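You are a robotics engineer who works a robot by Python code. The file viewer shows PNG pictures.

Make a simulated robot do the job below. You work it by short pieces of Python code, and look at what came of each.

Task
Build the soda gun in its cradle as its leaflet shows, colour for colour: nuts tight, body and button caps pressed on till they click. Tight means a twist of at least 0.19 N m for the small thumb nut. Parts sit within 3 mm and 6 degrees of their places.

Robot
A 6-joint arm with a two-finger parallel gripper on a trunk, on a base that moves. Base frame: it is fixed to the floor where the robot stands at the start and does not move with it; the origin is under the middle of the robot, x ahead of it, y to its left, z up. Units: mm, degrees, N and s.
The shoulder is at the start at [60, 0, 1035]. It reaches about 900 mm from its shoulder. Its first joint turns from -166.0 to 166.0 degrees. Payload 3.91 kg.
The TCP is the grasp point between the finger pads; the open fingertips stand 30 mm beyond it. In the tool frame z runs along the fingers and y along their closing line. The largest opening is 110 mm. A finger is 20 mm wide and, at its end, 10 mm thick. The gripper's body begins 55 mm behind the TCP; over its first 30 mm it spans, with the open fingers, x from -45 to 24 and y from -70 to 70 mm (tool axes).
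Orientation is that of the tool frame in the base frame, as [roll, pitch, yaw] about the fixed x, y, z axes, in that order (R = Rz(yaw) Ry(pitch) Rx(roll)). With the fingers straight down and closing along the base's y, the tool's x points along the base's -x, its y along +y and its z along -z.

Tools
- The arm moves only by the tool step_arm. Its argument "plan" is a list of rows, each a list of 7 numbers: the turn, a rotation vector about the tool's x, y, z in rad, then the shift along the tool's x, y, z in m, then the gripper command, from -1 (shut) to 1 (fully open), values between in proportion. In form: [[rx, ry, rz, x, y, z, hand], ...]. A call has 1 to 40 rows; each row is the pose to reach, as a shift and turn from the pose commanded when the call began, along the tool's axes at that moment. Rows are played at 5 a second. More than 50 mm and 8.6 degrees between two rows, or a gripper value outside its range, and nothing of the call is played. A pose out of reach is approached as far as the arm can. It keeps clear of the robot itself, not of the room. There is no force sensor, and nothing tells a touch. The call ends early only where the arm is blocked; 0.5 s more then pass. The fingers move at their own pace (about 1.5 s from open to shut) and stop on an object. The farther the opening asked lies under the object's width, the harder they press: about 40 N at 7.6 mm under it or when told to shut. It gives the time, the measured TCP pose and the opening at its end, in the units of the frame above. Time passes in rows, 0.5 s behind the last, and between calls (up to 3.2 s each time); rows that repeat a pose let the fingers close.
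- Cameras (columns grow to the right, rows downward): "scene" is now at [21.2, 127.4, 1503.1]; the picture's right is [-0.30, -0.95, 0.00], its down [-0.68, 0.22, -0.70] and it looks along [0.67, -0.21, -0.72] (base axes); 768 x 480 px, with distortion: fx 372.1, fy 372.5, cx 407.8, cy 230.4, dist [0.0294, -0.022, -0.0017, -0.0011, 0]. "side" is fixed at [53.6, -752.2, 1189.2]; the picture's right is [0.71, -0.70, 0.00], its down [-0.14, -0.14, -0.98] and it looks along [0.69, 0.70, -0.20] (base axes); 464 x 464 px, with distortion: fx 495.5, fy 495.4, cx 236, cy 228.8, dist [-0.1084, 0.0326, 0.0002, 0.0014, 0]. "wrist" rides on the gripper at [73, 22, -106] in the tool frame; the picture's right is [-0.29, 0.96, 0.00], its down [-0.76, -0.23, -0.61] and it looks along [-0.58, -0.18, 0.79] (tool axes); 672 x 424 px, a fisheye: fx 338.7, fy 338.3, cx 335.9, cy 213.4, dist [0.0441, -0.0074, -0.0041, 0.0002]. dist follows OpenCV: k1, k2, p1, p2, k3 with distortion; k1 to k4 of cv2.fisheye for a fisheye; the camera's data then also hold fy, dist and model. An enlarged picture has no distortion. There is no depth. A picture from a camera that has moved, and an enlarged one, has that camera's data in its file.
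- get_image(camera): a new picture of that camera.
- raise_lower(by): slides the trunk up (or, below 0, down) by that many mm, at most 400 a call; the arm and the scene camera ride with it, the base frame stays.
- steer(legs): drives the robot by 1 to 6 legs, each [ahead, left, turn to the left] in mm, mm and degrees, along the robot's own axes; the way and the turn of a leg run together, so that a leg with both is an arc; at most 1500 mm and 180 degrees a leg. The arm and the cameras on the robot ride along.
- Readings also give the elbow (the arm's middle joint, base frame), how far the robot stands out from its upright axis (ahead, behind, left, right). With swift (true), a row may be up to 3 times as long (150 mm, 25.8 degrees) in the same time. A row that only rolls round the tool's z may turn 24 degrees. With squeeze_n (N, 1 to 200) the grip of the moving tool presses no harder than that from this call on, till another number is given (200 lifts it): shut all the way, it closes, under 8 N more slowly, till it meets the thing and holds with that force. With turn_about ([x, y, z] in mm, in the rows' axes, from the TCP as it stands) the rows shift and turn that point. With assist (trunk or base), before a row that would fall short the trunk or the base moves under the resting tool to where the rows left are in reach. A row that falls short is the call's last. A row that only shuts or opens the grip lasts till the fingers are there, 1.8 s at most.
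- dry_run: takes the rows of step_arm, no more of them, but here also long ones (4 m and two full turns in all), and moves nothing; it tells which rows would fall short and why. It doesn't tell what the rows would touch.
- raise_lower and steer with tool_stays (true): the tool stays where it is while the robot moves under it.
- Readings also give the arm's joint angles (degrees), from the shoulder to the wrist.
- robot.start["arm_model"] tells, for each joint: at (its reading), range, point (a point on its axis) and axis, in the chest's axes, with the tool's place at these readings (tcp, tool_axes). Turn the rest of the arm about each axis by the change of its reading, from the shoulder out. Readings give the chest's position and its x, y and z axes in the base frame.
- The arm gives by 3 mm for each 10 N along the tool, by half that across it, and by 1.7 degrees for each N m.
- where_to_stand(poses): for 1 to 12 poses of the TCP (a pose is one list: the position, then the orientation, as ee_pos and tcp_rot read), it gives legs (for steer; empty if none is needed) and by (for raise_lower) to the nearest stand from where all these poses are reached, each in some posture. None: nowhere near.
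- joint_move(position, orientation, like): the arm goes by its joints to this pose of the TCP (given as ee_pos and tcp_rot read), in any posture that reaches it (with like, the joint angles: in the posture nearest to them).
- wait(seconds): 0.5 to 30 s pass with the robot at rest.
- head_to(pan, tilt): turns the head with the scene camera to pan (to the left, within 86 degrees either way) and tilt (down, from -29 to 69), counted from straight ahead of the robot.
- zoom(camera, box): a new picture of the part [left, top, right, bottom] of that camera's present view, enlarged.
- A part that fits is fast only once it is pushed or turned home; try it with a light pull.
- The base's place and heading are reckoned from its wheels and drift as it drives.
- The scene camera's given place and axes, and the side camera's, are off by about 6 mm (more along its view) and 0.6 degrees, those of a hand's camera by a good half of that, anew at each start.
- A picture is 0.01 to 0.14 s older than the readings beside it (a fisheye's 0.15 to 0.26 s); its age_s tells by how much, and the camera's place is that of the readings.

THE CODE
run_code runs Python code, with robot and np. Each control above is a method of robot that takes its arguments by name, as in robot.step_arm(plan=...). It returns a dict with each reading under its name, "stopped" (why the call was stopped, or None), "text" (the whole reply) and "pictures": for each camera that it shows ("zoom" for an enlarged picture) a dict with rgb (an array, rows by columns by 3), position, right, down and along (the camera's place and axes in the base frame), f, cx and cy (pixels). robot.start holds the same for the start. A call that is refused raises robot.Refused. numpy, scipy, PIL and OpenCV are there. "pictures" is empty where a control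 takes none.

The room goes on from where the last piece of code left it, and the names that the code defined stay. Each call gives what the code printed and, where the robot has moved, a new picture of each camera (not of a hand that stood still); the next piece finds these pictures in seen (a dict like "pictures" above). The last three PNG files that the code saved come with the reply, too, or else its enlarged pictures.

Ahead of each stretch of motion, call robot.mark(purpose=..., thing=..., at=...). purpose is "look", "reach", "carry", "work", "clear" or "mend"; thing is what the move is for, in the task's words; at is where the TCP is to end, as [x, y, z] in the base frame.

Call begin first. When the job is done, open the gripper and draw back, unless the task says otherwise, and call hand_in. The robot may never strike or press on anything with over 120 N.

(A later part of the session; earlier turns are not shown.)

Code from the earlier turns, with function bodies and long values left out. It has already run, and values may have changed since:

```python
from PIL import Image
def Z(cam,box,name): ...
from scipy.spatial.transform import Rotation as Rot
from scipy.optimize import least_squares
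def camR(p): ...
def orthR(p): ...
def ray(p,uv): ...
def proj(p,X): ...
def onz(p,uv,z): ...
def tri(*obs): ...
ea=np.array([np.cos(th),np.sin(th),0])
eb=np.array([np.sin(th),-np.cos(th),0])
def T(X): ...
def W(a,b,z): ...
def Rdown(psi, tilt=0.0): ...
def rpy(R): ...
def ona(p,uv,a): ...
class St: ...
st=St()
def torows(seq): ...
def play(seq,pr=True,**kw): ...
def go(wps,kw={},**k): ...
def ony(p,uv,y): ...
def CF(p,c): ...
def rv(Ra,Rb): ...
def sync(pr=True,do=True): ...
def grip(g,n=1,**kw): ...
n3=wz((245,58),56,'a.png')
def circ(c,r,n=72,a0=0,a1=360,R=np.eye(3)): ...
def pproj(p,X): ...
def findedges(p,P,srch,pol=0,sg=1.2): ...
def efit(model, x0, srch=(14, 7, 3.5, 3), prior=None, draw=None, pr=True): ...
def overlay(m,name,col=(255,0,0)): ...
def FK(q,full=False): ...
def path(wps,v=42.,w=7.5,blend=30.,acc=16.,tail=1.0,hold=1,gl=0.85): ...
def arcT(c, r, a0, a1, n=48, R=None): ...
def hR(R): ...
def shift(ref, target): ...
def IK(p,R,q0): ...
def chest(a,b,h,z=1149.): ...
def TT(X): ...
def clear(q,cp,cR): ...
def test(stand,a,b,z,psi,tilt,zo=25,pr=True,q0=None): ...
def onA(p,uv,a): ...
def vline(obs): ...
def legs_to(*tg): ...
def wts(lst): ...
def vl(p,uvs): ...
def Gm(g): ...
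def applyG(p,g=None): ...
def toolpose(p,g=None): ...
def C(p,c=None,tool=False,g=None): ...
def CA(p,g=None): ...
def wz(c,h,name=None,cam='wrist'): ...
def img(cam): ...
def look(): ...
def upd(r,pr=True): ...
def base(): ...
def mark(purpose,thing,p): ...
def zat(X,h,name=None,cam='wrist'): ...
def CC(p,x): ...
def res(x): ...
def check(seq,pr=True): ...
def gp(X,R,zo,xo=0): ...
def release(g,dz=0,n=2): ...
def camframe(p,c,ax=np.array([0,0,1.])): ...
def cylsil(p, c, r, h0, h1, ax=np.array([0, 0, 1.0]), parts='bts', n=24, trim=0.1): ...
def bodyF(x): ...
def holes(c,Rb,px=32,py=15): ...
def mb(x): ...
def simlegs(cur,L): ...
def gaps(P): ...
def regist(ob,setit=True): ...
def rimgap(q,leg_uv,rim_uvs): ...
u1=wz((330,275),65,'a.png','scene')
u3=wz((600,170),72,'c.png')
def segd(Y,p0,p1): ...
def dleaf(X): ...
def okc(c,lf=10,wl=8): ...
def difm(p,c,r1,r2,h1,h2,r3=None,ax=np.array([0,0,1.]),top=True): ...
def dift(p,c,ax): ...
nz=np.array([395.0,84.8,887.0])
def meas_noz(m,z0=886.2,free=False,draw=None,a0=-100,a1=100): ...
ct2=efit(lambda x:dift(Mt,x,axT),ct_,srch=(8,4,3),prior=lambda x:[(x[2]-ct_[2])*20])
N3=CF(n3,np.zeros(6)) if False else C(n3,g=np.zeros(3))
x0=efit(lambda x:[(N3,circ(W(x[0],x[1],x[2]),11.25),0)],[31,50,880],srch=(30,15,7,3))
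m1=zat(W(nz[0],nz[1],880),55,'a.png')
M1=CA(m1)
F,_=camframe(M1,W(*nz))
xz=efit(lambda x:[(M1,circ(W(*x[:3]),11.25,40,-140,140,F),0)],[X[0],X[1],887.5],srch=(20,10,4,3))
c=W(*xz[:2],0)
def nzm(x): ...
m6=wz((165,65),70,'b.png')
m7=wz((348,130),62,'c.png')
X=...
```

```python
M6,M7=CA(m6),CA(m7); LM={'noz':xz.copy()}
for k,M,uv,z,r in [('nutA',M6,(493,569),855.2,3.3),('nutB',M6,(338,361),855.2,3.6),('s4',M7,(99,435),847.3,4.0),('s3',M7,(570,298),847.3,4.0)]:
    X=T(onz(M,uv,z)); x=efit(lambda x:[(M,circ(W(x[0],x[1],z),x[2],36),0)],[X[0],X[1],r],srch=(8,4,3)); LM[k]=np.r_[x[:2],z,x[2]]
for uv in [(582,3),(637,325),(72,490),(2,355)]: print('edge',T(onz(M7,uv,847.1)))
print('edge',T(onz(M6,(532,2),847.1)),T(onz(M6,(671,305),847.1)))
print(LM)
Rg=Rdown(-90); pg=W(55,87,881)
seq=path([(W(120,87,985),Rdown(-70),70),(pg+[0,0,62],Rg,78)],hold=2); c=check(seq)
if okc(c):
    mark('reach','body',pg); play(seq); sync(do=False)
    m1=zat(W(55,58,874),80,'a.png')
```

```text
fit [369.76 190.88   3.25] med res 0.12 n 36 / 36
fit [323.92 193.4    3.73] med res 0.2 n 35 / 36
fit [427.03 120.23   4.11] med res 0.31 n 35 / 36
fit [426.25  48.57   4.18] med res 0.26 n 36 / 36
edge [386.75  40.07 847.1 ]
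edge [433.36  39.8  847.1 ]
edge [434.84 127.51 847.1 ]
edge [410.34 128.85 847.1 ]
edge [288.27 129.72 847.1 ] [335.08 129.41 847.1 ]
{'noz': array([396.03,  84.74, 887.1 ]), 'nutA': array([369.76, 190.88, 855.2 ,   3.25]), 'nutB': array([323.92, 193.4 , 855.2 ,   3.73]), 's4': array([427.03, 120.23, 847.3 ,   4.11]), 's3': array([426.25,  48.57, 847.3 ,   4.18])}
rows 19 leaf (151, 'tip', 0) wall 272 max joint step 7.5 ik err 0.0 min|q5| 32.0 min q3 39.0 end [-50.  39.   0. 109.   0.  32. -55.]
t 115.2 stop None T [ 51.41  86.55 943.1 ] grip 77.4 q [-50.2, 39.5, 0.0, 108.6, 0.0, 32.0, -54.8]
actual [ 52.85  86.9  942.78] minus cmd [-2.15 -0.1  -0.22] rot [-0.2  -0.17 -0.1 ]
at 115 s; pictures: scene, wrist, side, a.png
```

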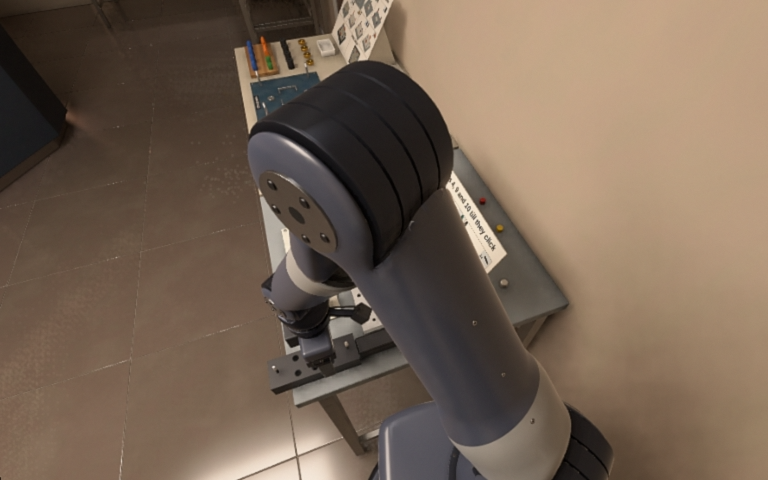

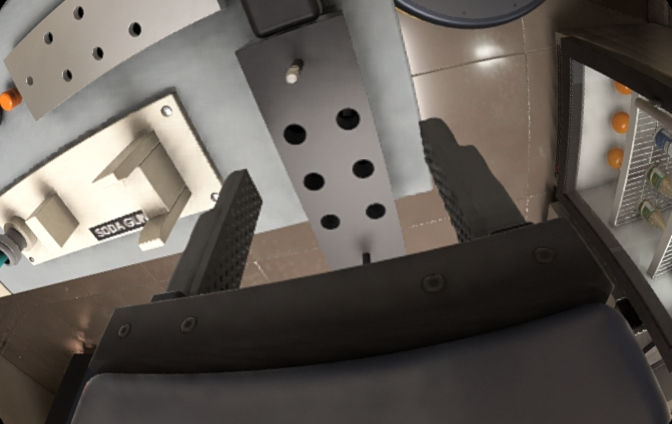

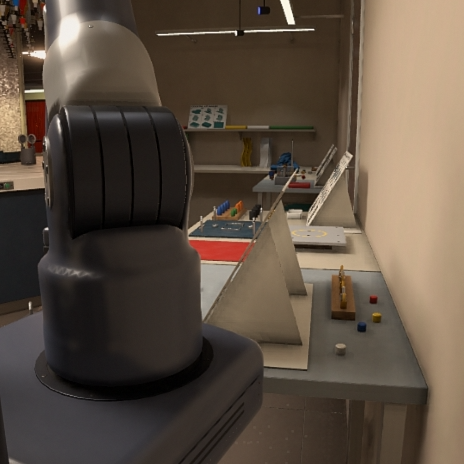

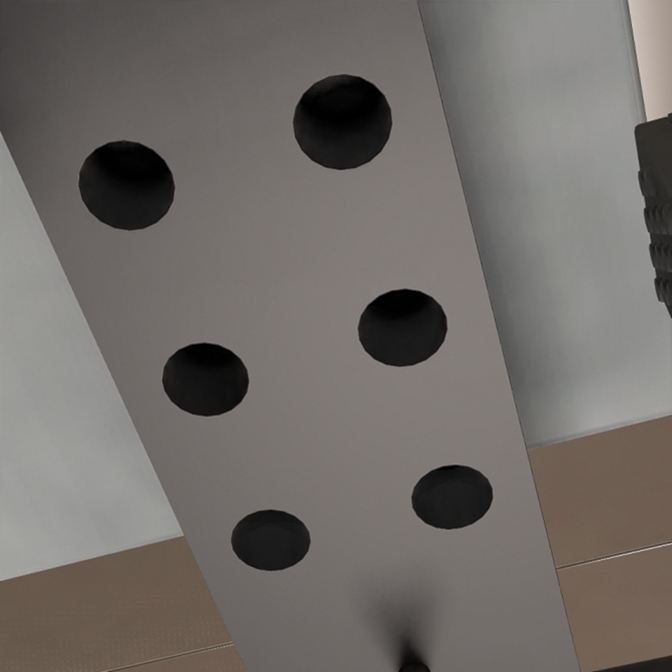

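```python
M1=CA(m1); X=T(onz(M1,(305,352),873.6))
def body6(x):
    c,Rb=bodyF(x[:4]); return c,Rb@Rot.from_rotvec([x[4],x[5],0],degrees=True).as_matrix()
def hm(M,c,Rb,idx=range(6),r=6.29): 
    H=holes(c,Rb); return [(M,circ(H[i],r,32,R=Rb),0) for i in idx]
xb=efit(lambda x:hm(M1,*bodyF(x)),[X[0],X[1],873.6,90],srch=(20,10,4,3),draw='a.png')
efit(lambda x:hm(M1,*body6(x)),np.r_[xb,0,0],srch=(4,3))
fk2=wz((130,170),90,'b.png'); sd2=wz((290,55),55,'c.png')
c,Rb=bodyF(xb); tgt=c+Rb[:,0]*17; tgt[2]=xb[2]+7
dR=Rdown(xb[3]-180)@st.aR.T
go([(shift([0,0,0],tgt),dR@st.cR,72)],hold=0)
look(); m1=zat(c+Rb[:,0]*25,80); M1=CA(m1)
xb2=efit(lambda x:hm(M1,*bodyF(x),idx=[2,3,4,5]),xb,srch=(30,15,8,4,3))
d=st.aR.T@(bodyF(xb2)[0]-st.ap); print('in tool',d)
if abs(d[1])<4: grip(0,squeeze_n=80); look()
```

```text
fit [ 59.29  58.51 874.6   89.85] med res 0.33 n 192 / 192
fit [ 59.27  58.6  874.79  89.84  -0.21  -0.14] med res 0.3 n 192 / 192
t 117.0 stop None T [ 59.24  76.03 882.8 ] grip 72.7 q [-50.8, 50.0, 0.0, 105.7, 0.3, 23.9, -54.8]
fit [ 58.38  58.03 875.39  89.79] med res 0.59 n 128 / 128
in tool [-17.29   0.77   8.38]
t 118.2 stop None T [ 59.54  76.12 883.3 ] grip 56.0 q [-50.8, 50.0, 0.0, 105.6, 0.1, 24.3, -54.6]
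at 118 s; pictures: scene, wrist, side, a.png, b.png, c.png
```

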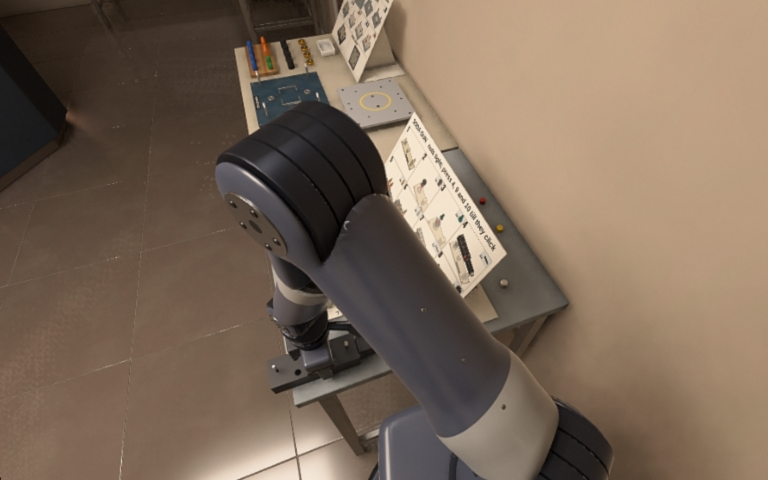

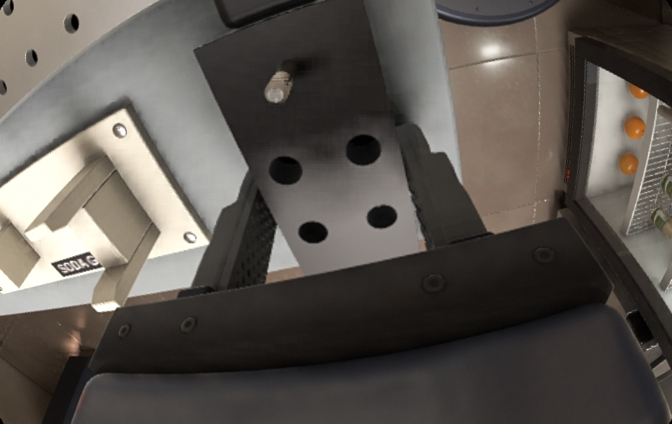

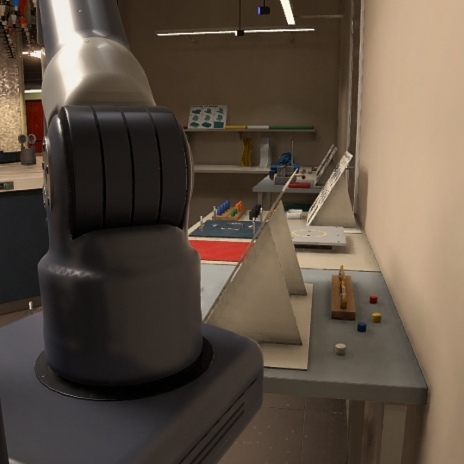

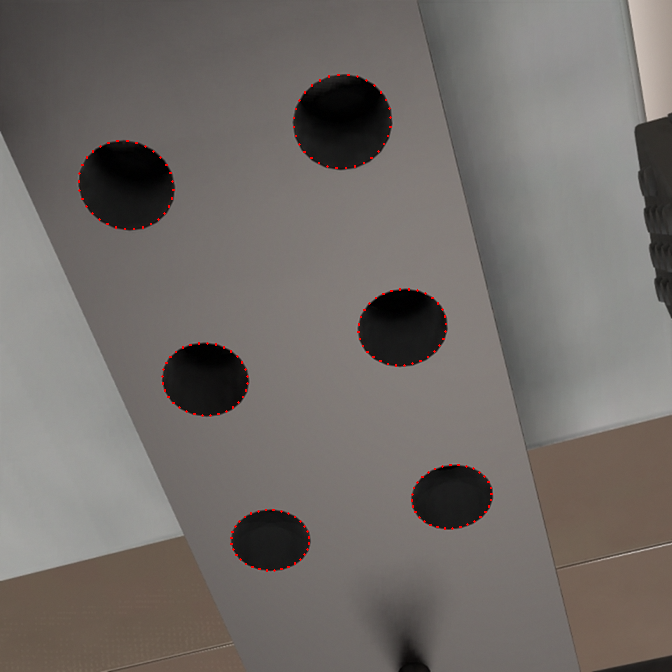

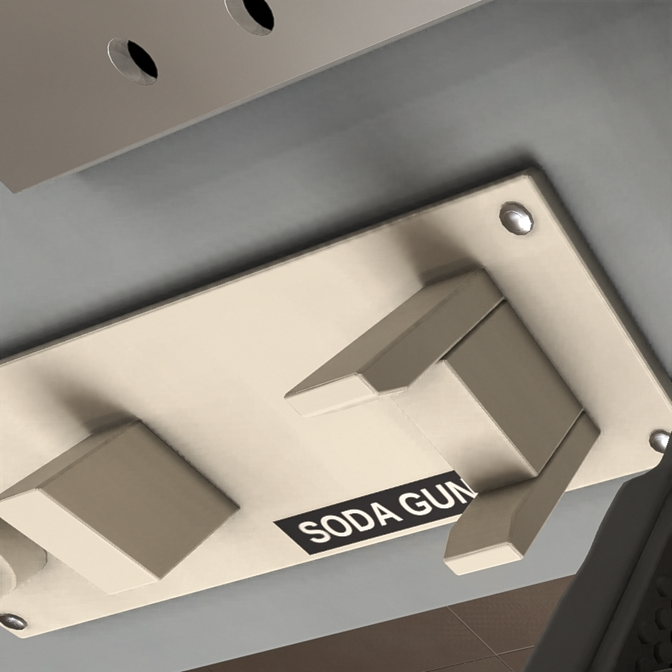

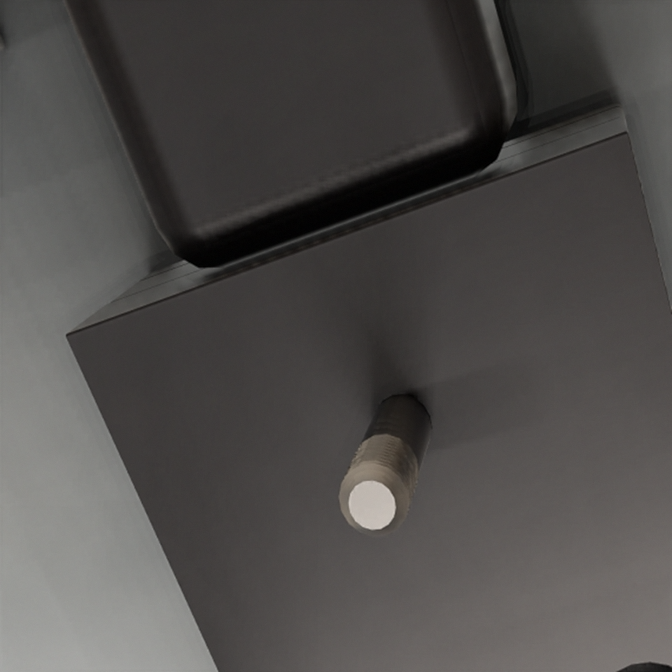

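```python
def held_body(draw=None,x0=None):
    m=wz((330,175),85); Mt=C(m,tool=True)
    def pose(x):
        Rb=Rot.from_rotvec(x[3:6],degrees=True).as_matrix()@np.diag([1,-1,-1.]); return np.array(x[:3]),Rb
    x=efit(lambda x:hm(Mt,*pose(x),idx=[2,3,4,5]),[-17.3,0,8.3,0,0,0] if x0 is None else x0,srch=(20,10,4,3),draw=draw)
    return x,pose(x)
xh,(hc,hR_)=held_body()
# stud and label
S2=CA(sd2); c,Rb=bodyF(xb)
xs=efit(lambda x:[(S2,circ(c+Rb@[x[0],x[1],x[2]],x[3],24),0)]+cylsil(S2,c+Rb@[x[0],x[1],0],x[4],0,12,parts='b'),[68,0,28,2,3],srch=(15,8,4,3),draw='b.png')
print('corners',Rb.T@(onz(S2,(67,335),xb[2])-c),Rb.T@(onz(S2,(627,132),xb[2])-c))
FK2=CA(fk2)
for k,uv,z in [('s1',(516,218),848),('s3',(10,622),848),('s2',(665,440),848),('lab in',(274,521),847.2),('lab out',(305,555),847.2),('floorB',(443,361),881.2),('floorF',(538,478),881.2),('blockB',(38,489),881.2),('blockF',(161,580),881.2)]: print(k,T(onz(FK2,uv,z)))
Rp=Rdown(-0.6); pp=W(396-77,85.4,953)
seq=path([(st.cp+[0,0,95],None,None),(W(200,85,980),Rdown(-70),None),(pp+[0,0,25],Rp,None),(pp,Rp,None)],hold=2,w=6.5); c=check(seq)
tipP=np.array([p+R@[185,0,25] for p,R,g in seq]); print('handle tip',dleaf(tipP).min(),TT(tipP)[:,0].min())
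if okc(c) and dleaf(tipP).min()>25:
    mark('carry','body',pp-[0,0,30]); play(seq); sync(do=False)
    xh2,(hc,hR_)=held_body(x0=xh)
```

```text
fit [-17.58  -0.11   8.21  -0.37   0.24   0.09] med res 0.46 n 128 / 128
fit [68.17 -0.04 28.91  1.96  2.75] med res 0.17 n 48 / 48
corners [84.81 27.74  0.  ] [ 84.84 -27.89   0.  ]
s1 [154.46 124.1  848.  ]
s3 [423.35  50.15 848.  ]
s2 [152.73  52.58 848.  ]
lab in [293.25  60.78 847.2 ]
lab out [295.34  45.33 847.2 ]
floorB [170.69 105.75 881.2 ]
floorF [170.11  69.27 881.2 ]
blockB [298.44 104.64 881.2 ]
blockF [297.2   68.91 881.2 ]
rows 24 leaf (134, 'hand', 0) wall 271 max joint step 7.1 ik err 0.0 min|q5| 25.0 min q3 54.0 end [-35.  63.   0.  54.   0.  63.  20.]
handle tip 6.785790908318676 62.37268308527673
at 118 s; pictures: b.png
```

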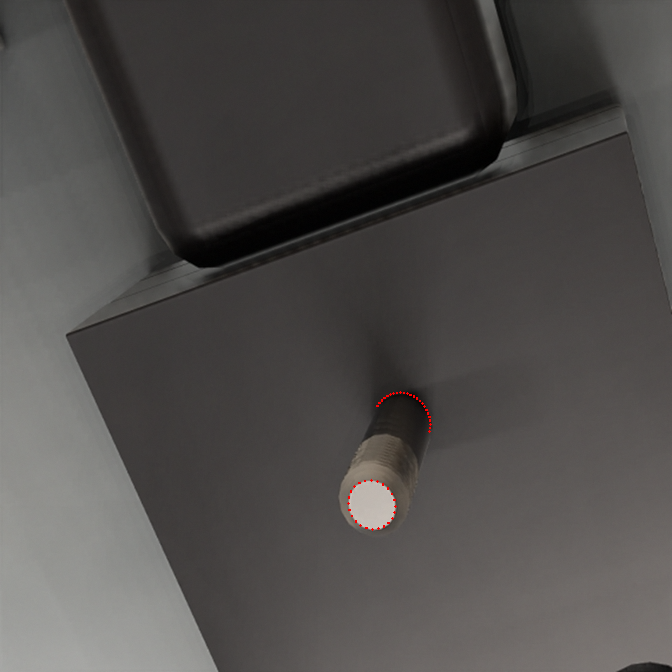

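```python
print(dleaf(tipP).round()[:8])
mark('carry','body',pp-[0,0,30]); play(seq); sync(do=False)
xh2,(hc,hR_)=held_body(x0=xh)
a1=wz((470,130),110,'a.png'); a2=wz((130,170),110,'b.png'); a3=zat(W(300,85,890),55,'c.png','scene')
```

```text
[ 7. 18. 37. 49. 50. 51. 55. 61.]
t 123.1 stop None T [315.94  83.86 953.8 ] grip 56.0 q [-35.6, 63.1, 0.0, 54.3, -0.1, 62.6, 19.7]
actual [317.6   83.63 953.28] minus cmd [-1.4  -1.77  0.28] rot [-0.1  -0.12  0.21]
fit [-17.75  -0.18   8.55  -0.43   0.05   0.06] med res 0.3 n 128 / 128
at 123 s; pictures: scene, wrist, side, a.png, b.png, c.png
```

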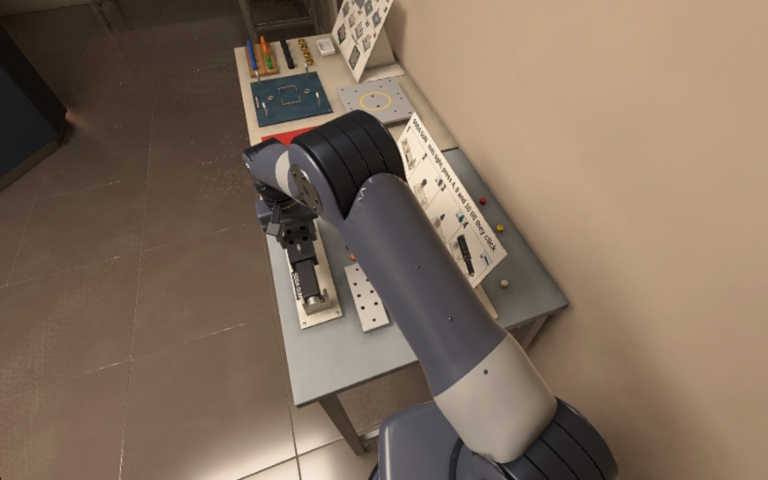

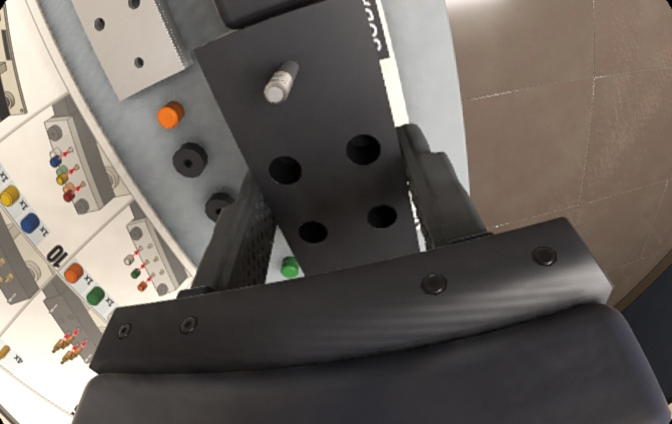

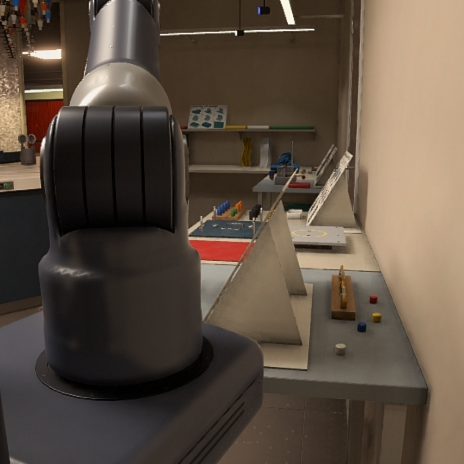

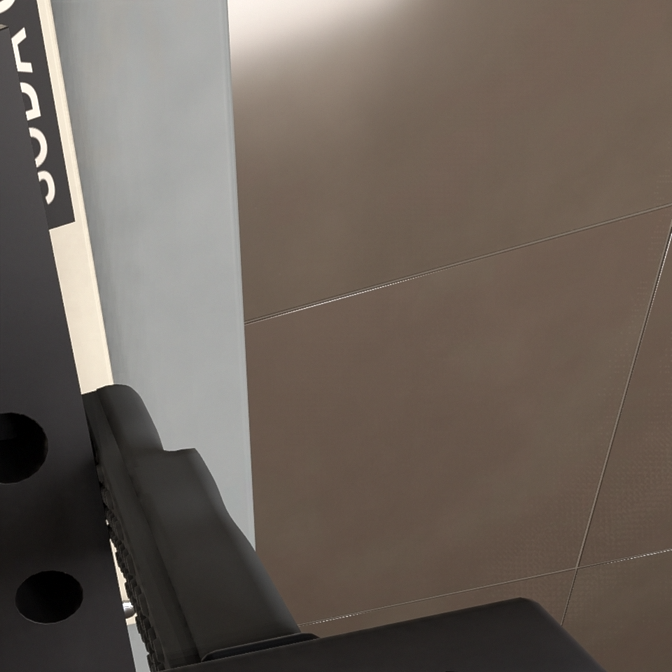

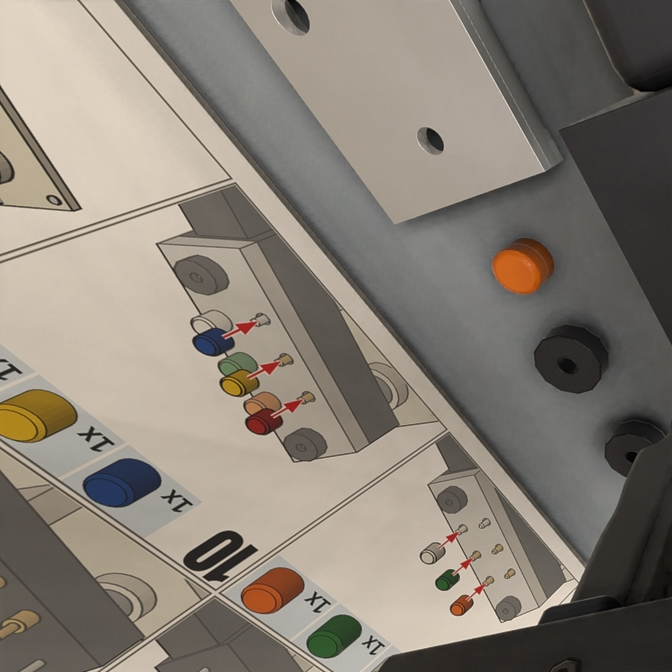

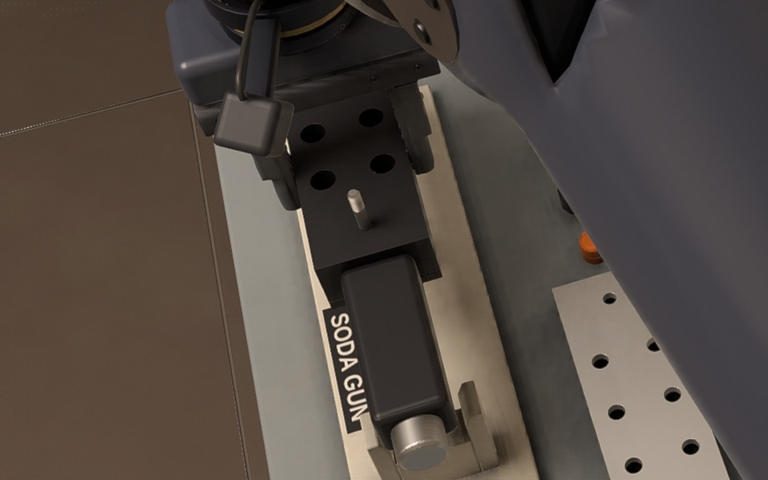

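```python
X=T(onz(M6,(205,140),853)); xo=efit(lambda x:cylsil(M6,W(x[0],x[1],840.3),7.82,0.2,12.27),X[:2],srch=(15,8,4,3)); LM['orange']=xo
def lm2(g,P):
    P=np.atleast_2d(np.array(P,float)); c=LM['noz'][:2]; t=np.radians(g[2]); Rr=np.array([[np.cos(t),-np.sin(t)],[np.sin(t),np.cos(t)]])
    Q=(P[:,:2]-c)@Rr.T+c+g[:2]; return np.array([W(q[0],q[1],p[2]+g[3]) for q,p in zip(Q,P)])
def cradle_meas(g0=(0,0,0,0),draw=None):
    pa=CA(zat(W(290,45,847),48)); pb=CA(zat(W(305,192,850),42))
    aa=np.linspace(262,335,30); fe=np.c_[aa,40.07-(aa-386.75)*0.0090,0*aa+847.1]
    aa=np.linspace(262,296,16); le=np.c_[aa,43.8-(aa-297.8)*0.0090,0*aa+847.2]
    bb=np.linspace(44.5,49,8); lc=np.c_[297.8+(bb-43.8)*.009,bb,0*bb+847.2]
    def m(g):
        return [(pa,lm2(g,le),0),(pa,lm2(g,lc),0),(pb,circ(lm2(g,LM['nutB'][:3])[0],3.6,24),0)]+cylsil(pb,lm2(g,np.r_[xo,840.3])[0],7.82,0.2,12.27,n=16)
    return efit(m,g0,srch=(25,12,6,3),draw=draw,prior=lambda g:[g[3]*2,g[2]*3]),pa,pb
g,pa,pb=cradle_meas(draw='a.png')
def sock(): return st.ap+st.aR@(hc+hR_@[-60,0,-34]), st.aR@hR_[:,0]
s_,u_=sock(); print('socket',T(s_),'dir',np.degrees(np.arctan2(u_@eb,u_@ea)),'pitch',np.degrees(u_[2]),'nozzle',T(lm2(g,LM['noz'])[0]),'dir',179.45+g[2])
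A1=CA(a1); print(T(onz(A1,(75,222),847.2)),T(lm2(g,[297.8,43.8,847.2])[0]),T(onz(A1,(60,5),847.1)),T(onz(A1,(112,380),847.1)))
```

```text
fit [288.46 192.5 ] med res 0.29 n 72 / 72
fit [-1.32 -1.44 -0.54 -0.03] med res 0.53 n 96 / 98
socket [395.22  82.59 910.52] dir 179.2443888772401 pitch 0.1717447720396716 nozzle [394.71  83.29 887.07] dir 178.90596934796378
[296.32  43.43 847.2 ] [296.1   43.29 847.17] [252.48  39.13 847.1 ] [340.61  40.32 847.1 ]
at 123 s; pictures: a.png
```

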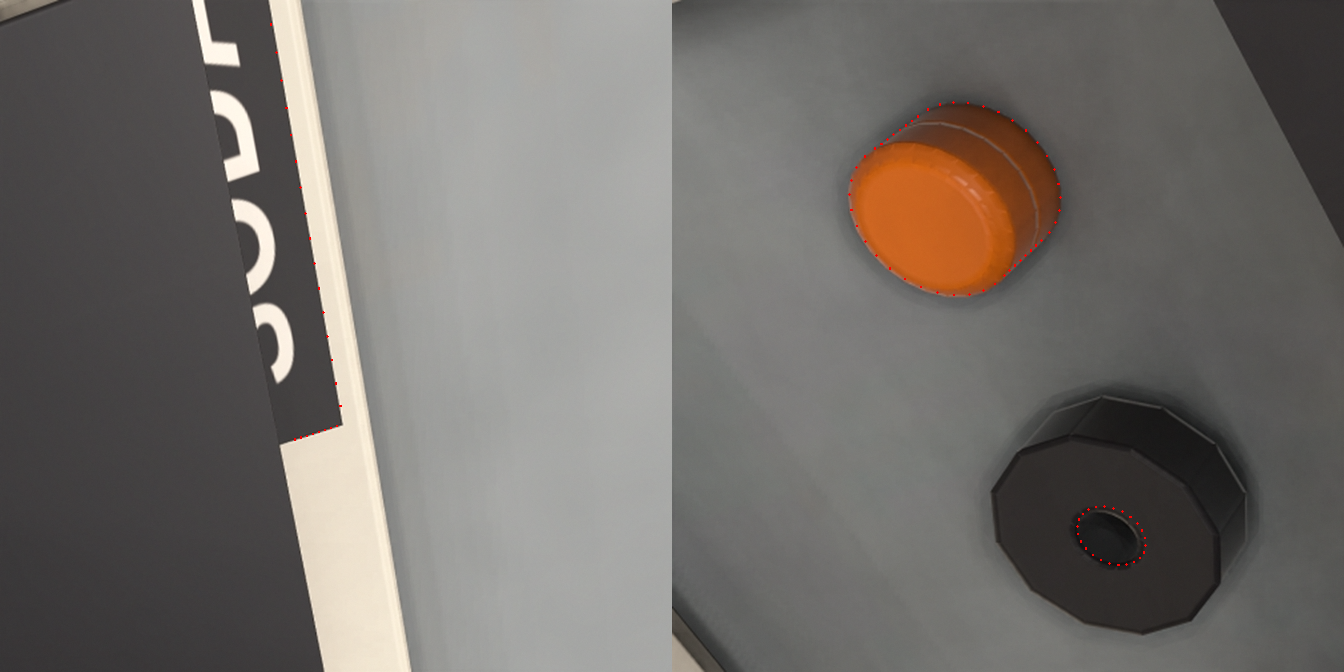

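```python
pl=CA(wz((385,35),35)); ps=CA(wz((408,215),22,'b.png'))
def line(x,a0,a1,z,n=30): return np.array([W(a,x[0]+np.tan(np.radians(x[1]))*(a-296),z) for a in np.linspace(a0,a1,n)])
xl=efit(lambda x:[(pl,line(x,254,294,847.2),0)],[43.4,-0.5],srch=(8,4,2),draw='a.png')
print(T(lm2(g,LM['s3'][:3])[0]),pproj(ps,lm2(g,LM['s3'][:3])))
overlay([(ps,circ(lm2(g,LM['s3'][:3])[0],4.15,36),0),(ps,line([39.3,-0.55],380,433,847.1),0)],'b.png')
print('table edge',T(onz(A1,(228,5),840.5)),T(onz(A1,(256,548),840.5)))
```

```text
fit [43.41 -0.62] med res 0.03 n 26 / 30
[424.59  46.84 847.27] [[402.05 371.55]]
table edge [263.01   1.94 840.5 ] [418.02   0.03 840.5 ]
at 123 s; pictures: a.png, b.png
```

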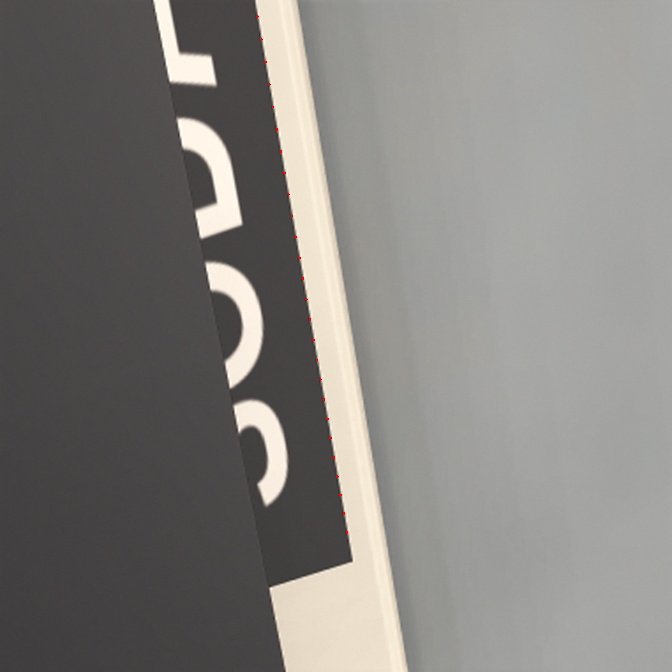

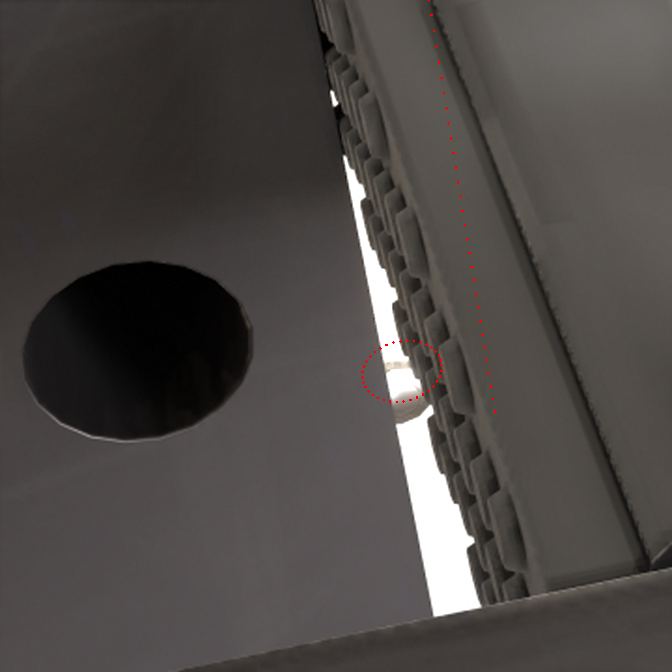

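```python
def cradle_meas(g0=(0,0,0,0),draw=None):
    pa=CA(zat(W(272,45,847),36)); pb=CA(zat(W(305,192,850),42))
    aa=np.linspace(256,294,40); le=np.c_[aa,43.9-(aa-297.8)*0.0096,0*aa+847.2]
    xl=efit(lambda x:[(pa,line(x,256,293,847.2),0)],[43.9+g0[1],-0.55],srch=(25,12,4,2))
    def m(g):
        g=np.r_[g[:2],xl[1]+.55,g[2]]
        return [(pa,lm2(g,le),0),(pb,circ(lm2(g,LM['nutB'][:3])[0],3.6,24),0)]+cylsil(pb,lm2(g,np.r_[xo,840.3])[0],7.82,0.2,12.27,n=16)
    g=efit(m,[g0[0],g0[1],0],srch=(25,12,6,3),draw=draw,prior=lambda g:[g[2]*2]); return np.r_[g[:2],xl[1]+.55,g[2]]
g=cradle_meas(g)
def report():
    s_,u_=sock(); dr=np.degrees(np.arctan2(u_@eb,u_@ea))%360; N=lm2(g,LM['noz'])[0]
    print('socket',T(s_),'dir',round(dr,2),'pitch',round(np.degrees(u_[2]),2),'nozzle',T(N),'dir',round(179.45+g[2],2)); return s_,dr,N
s_,dr,N=report()
def align_body(z,pitch=0):
    s_,dr,N=report(); dR=Rot.from_euler('z',-(179.45+g[2]-dr),degrees=True).as_matrix()
    ref=hc+hR_@[-60,0,-34]; tgt=N.copy(); tgt[2]=z
    return st.cp+(tgt-(st.ap+dR@st.aR@ref)),dR@st.cR
p_,R_=align_body(904); p2=p_+[0,0,-11]
go([(p_,R_,None),(p2,None,None)],v=6,blend=1); sync(do=False)
xh2,(hc,hR_)=held_body(x0=xh); g=cradle_meas(g,'a.png'); report()
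a3=zat(W(220,85,890),30,'c.png','scene')
```

```text
fit [43.43 -0.61] med res 0.04 n 27 / 30
fit [-0.4  -0.59  0.05] med res 0.25 n 109 / 113
socket [395.22  82.59 910.52] dir 179.24 pitch 0.17 nozzle [395.62  84.15 887.15] dir 179.39
socket [395.22  82.59 910.52] dir 179.24 pitch 0.17 nozzle [395.62  84.15 887.15] dir 179.39
t 124.5 stop None T [319.46  84.18 936.5 ] grip 56.0 q [-35.5, 64.9, 0.0, 54.0, -0.2, 61.2, 19.9]
actual [317.47  85.46 935.42] minus cmd [-1.93 -1.31 -0.06] rot [-0.3  -0.15  0.24]
fit [-17.75  -0.18   8.54  -0.42   0.06   0.08] med res 0.35 n 128 / 128
fit [44.01 -0.87] med res 0.04 n 28 / 30
fit [-1.61 -0.53 -0.86] med res 0.32 n 106 / 113
socket [395.08  84.75 892.62] dir 179.38 pitch 0.21 nozzle [394.42  84.21 886.24] dir 179.13
at 125 s; pictures: scene, wrist, side, a.png, c.png
```

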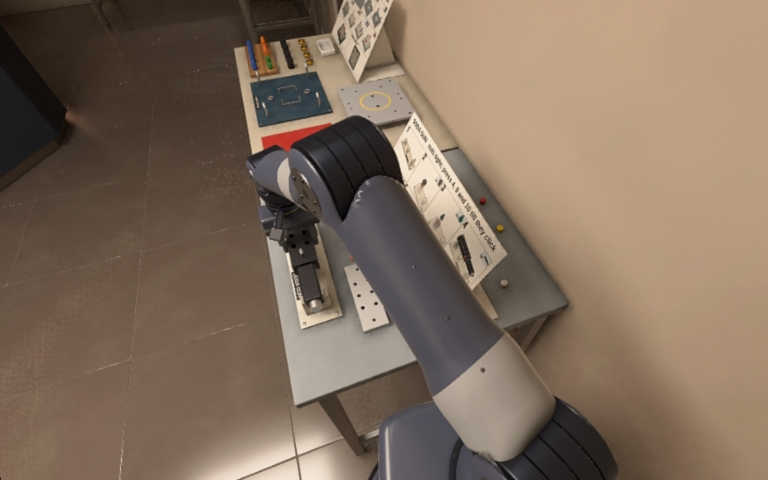

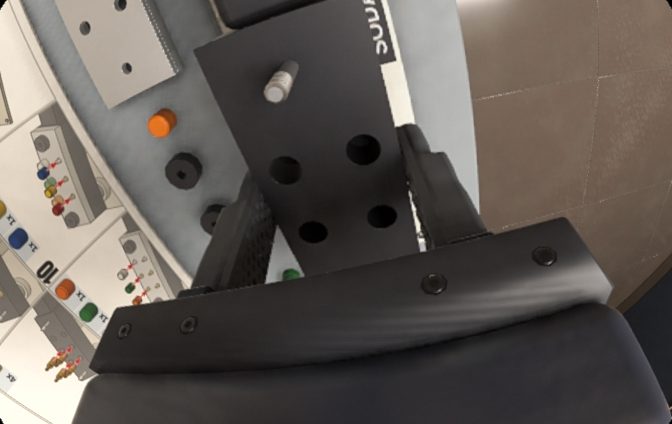

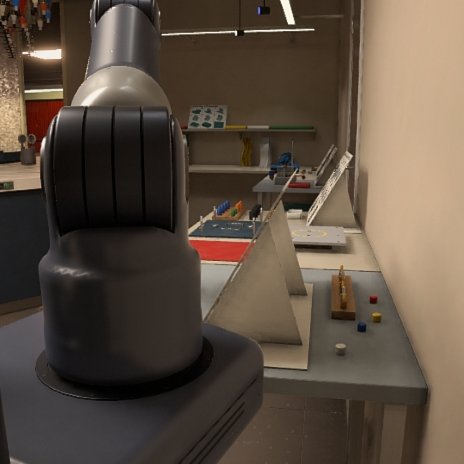

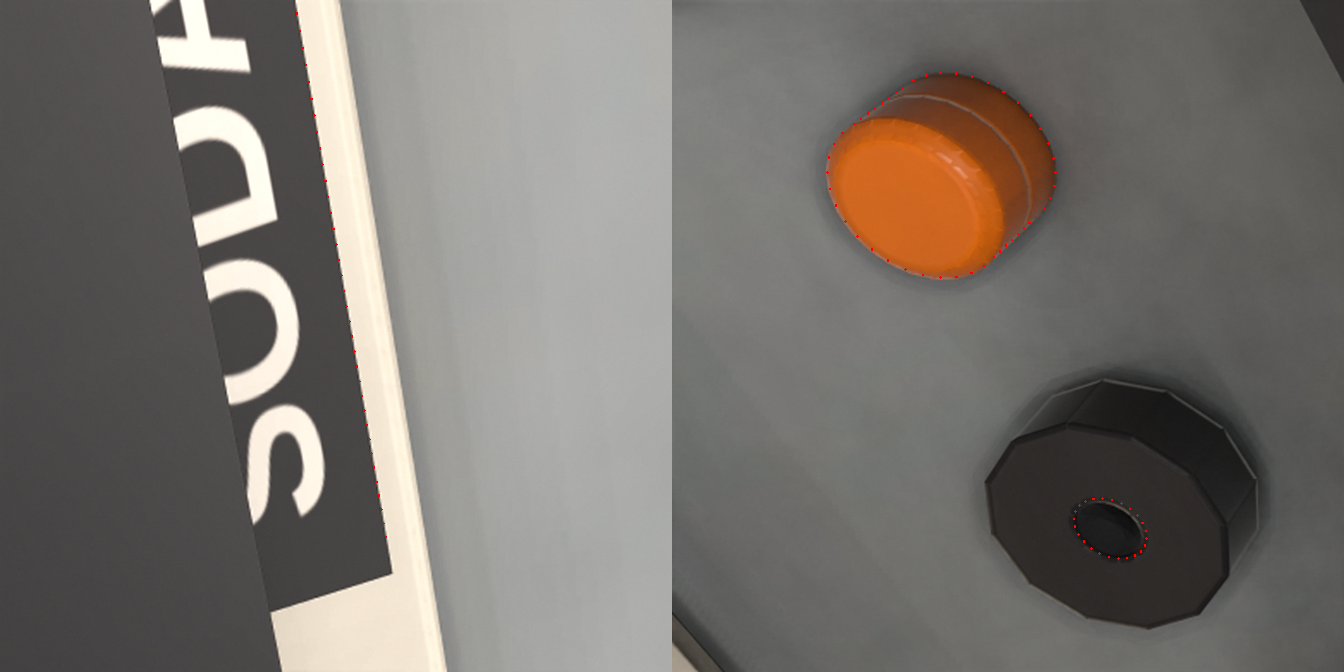

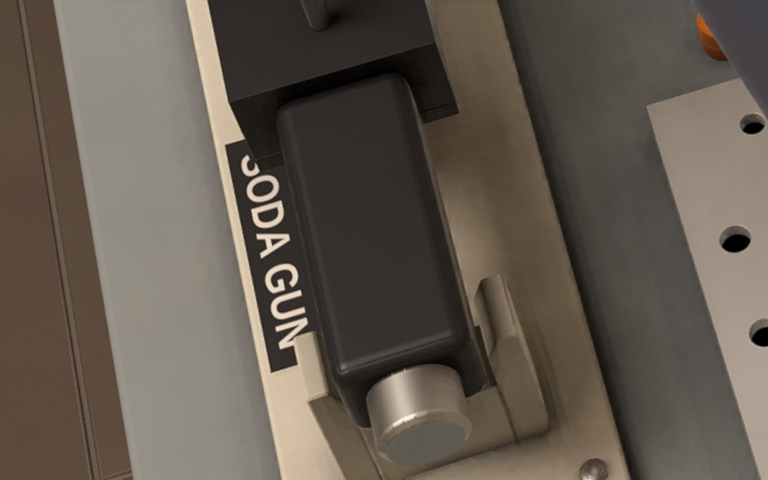

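```python
p_,R_=align_body(890); p_=p_*0.8+0.2*(st.cp+[0,0,-2.6]); p2=p_+[0,0,-10]
mark('work','body',p2)
go([(p_,R_,None),(p2,None,None)],v=4,blend=1,hold=2); sync(do=False)
xh2,(hc,hR_)=held_body(x0=xh); g=cradle_meas(g); report()
a3=zat(W(220,85,890),30,'c.png','scene')
```

```text
socket [395.08  84.75 892.62] dir 179.38 pitch 0.21 nozzle [394.42  84.21 886.24] dir 179.13
t 126.0 stop None T [317.38  84.59 926.  ] grip 56.0 q [-35.6, 65.9, 0.0, 54.1, -0.5, 59.8, 20.0]
actual [318.68  85.33 926.94] minus cmd [-0.2  -1.28  4.06] rot [-0.38  0.23  0.06]
fit [-17.77  -0.19   8.55  -0.43  -0.02   0.02] med res 0.4 n 128 / 128
fit [44.32 -0.69] med res 0.04 n 27 / 30
fit [-0.43  0.29  1.12] med res 0.32 n 107 / 113
socket [396.62  84.52 884.71] dir 179.24 pitch -0.24 nozzle [395.6   85.03 888.22] dir 179.31
at 126 s; pictures: scene, wrist, side, c.png
```

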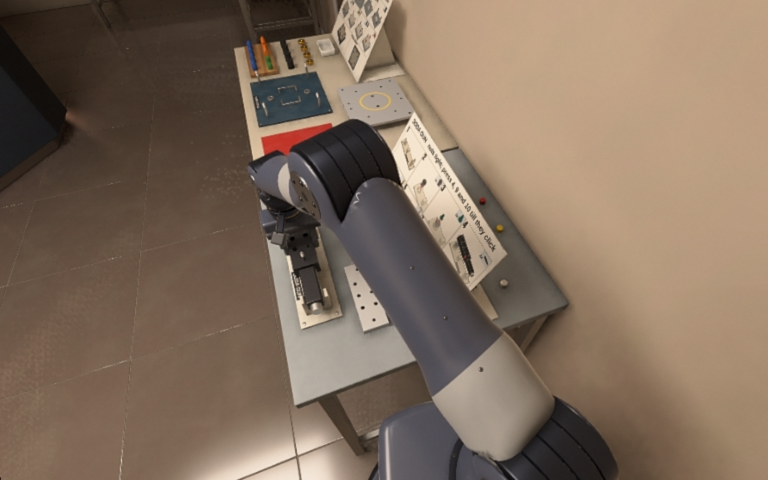

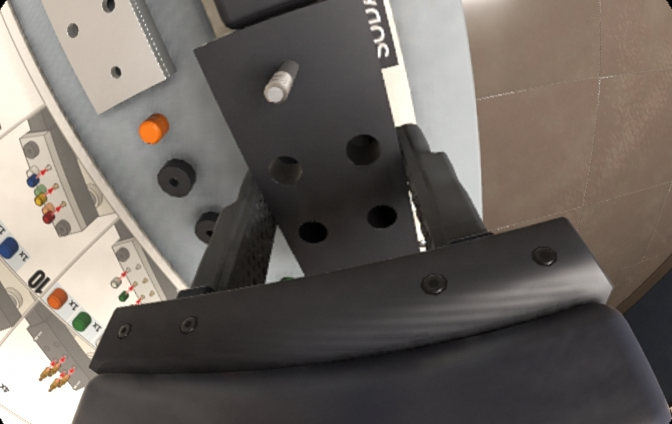

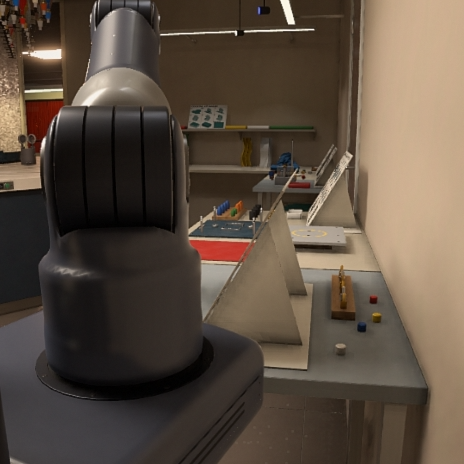

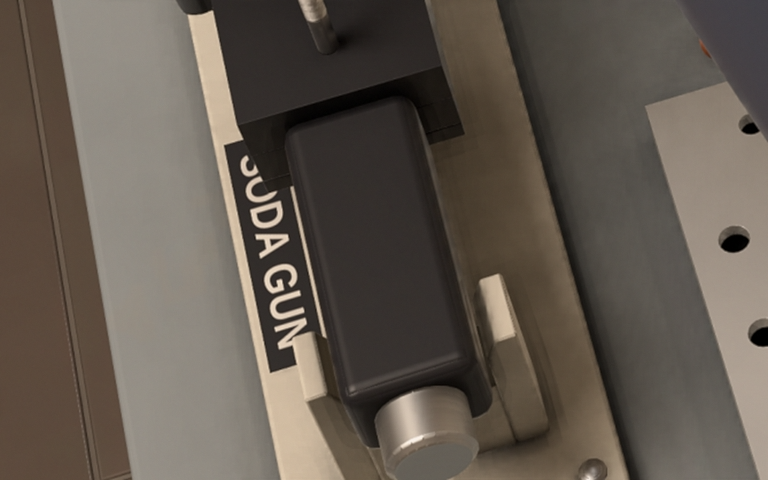

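```python
play([(st.cp+[0,0,2.5],st.cR,0),(st.cp+[0,0,2.5],st.cR,72)],pr=False)
pp=W(396.5,86,953); mark('work','body',pp-[0,0,18])
seq=path([(st.cp+[0,0,45],None,72),(pp+[0,0,18],None,30),(pp,None,26)],blend=12,hold=2); c=check(seq)
if okc(c):
    play(seq); sync(do=False)
    m1=zat(W(375,85,916),75,'a.png')
```

```text
rows 10 leaf (117, 'tip', 0) wall 272 max joint step 12.5 ik err 0.0 min|q5| 61.0 min q3 25.0 end [-33.  77.   0.  25.   0.  78.  17.]
t 128.8 stop None T [395.76  84.68 952.7 ] grip 27.1 q [-33.2, 76.5, 0.0, 26.3, 0.0, 76.9, 17.3]
actual [395.69  85.23 952.03] minus cmd [-0.81 -0.77 -0.97] rot [-0.04  0.09  0.01]
at 129 s; pictures: scene, wrist, side, a.png
```

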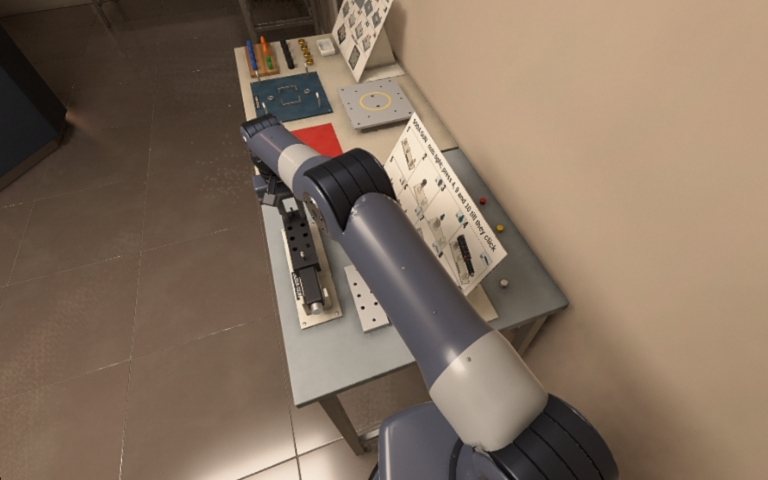

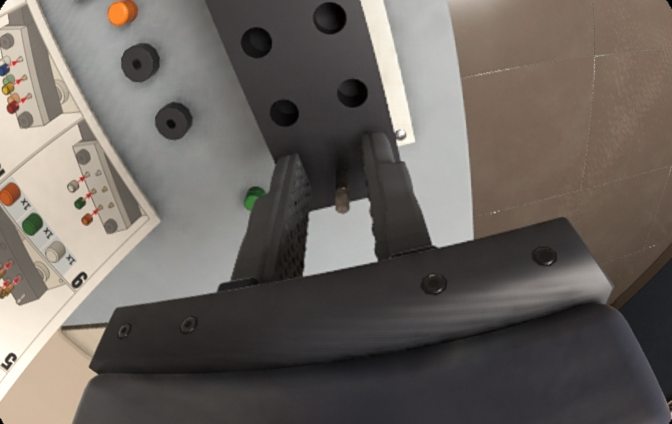

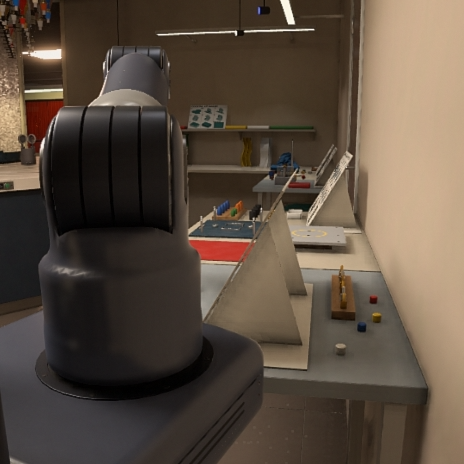

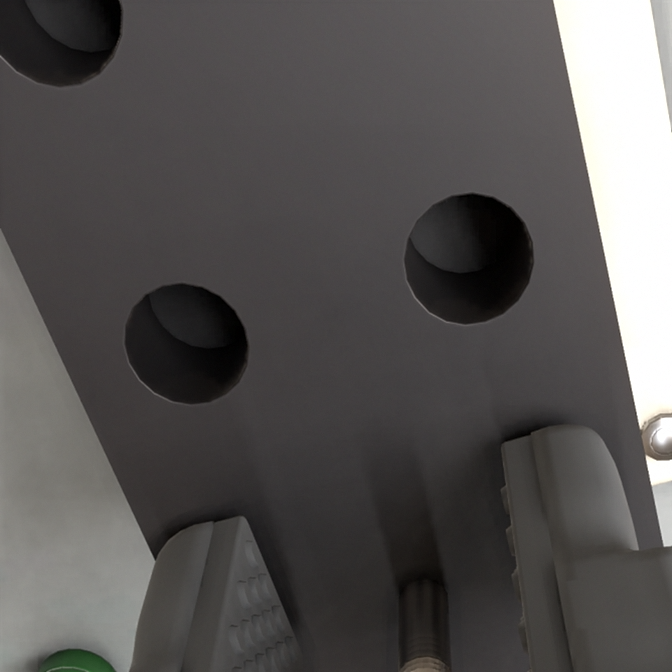

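```python
def meas_body(x0,idx=(0,1,2,3),cen=None,h=65,draw=None,six=False,srch=(25,12,6,3)):
    c,Rb=bodyF(x0); H=holes(c,Rb); cc=np.mean([H[i] for i in idx],0)
    M=CA(zat(cc,h))
    if six: return efit(lambda x:hm(M,*body6(x),idx=idx),np.r_[x0[:4],0,0],srch=srch,draw=draw)
    return efit(lambda x:hm(M,*bodyF(x),idx=idx),x0[:4],srch=srch,draw=draw)
def nutz():
    pb=CA(zat(W(330,192,850),62)); 
    m=lambda g:[(pb,circ(lm2(np.r_[g[:3],g[3]],LM['nutA'][:3])[0],3.25,24),0)]+cylsil(pb,lm2(g,np.r_[xo,840.3])[0],7.82,0.2,12.27,n=16)
    return efit(m,[0,0,0,0],srch=(20,10,5,3))
xB0=meas_body(np.array([335.5,85,917,179.3]),h=70,six=True,draw='a.png')
sA=zat(W(340,85,915),12,None,'scene'); tA=wz((398,135),18)
go([(W(396.5,86,935.5),None,None)],v=5,hold=2); sync(do=False)
xB1=meas_body(xB0,h=70,six=True,idx=(0,1,2,3))
sB=zat(W(340,85,915),12,None,'scene')
o=Image.new('RGB',(1536,480)); o.paste(Image.fromarray(sA['rgb']),(0,0)); o.paste(Image.fromarray(sB['rgb']),(768,0)); o.save('b.png')
```

```text
fit [336.62  85.33 916.38 179.28  -0.48   0.22] med res 0.31 n 128 / 128
t 130.3 stop None T [394.26  85.11 948.6 ] grip 27.1 q [-33.1, 77.6, 0.0, 25.2, 0.0, 77.0, 17.3]
actual [395.31  83.96 948.35] minus cmd [-1.19 -2.04 12.85] rot [ 0.1   0.22 -0.  ]
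fit [336.37  84.01 916.57 179.29  -0.51  -0.02] med res 0.31 n 128 / 128
at 130 s; pictures: scene, wrist, side, a.png, b.png
```

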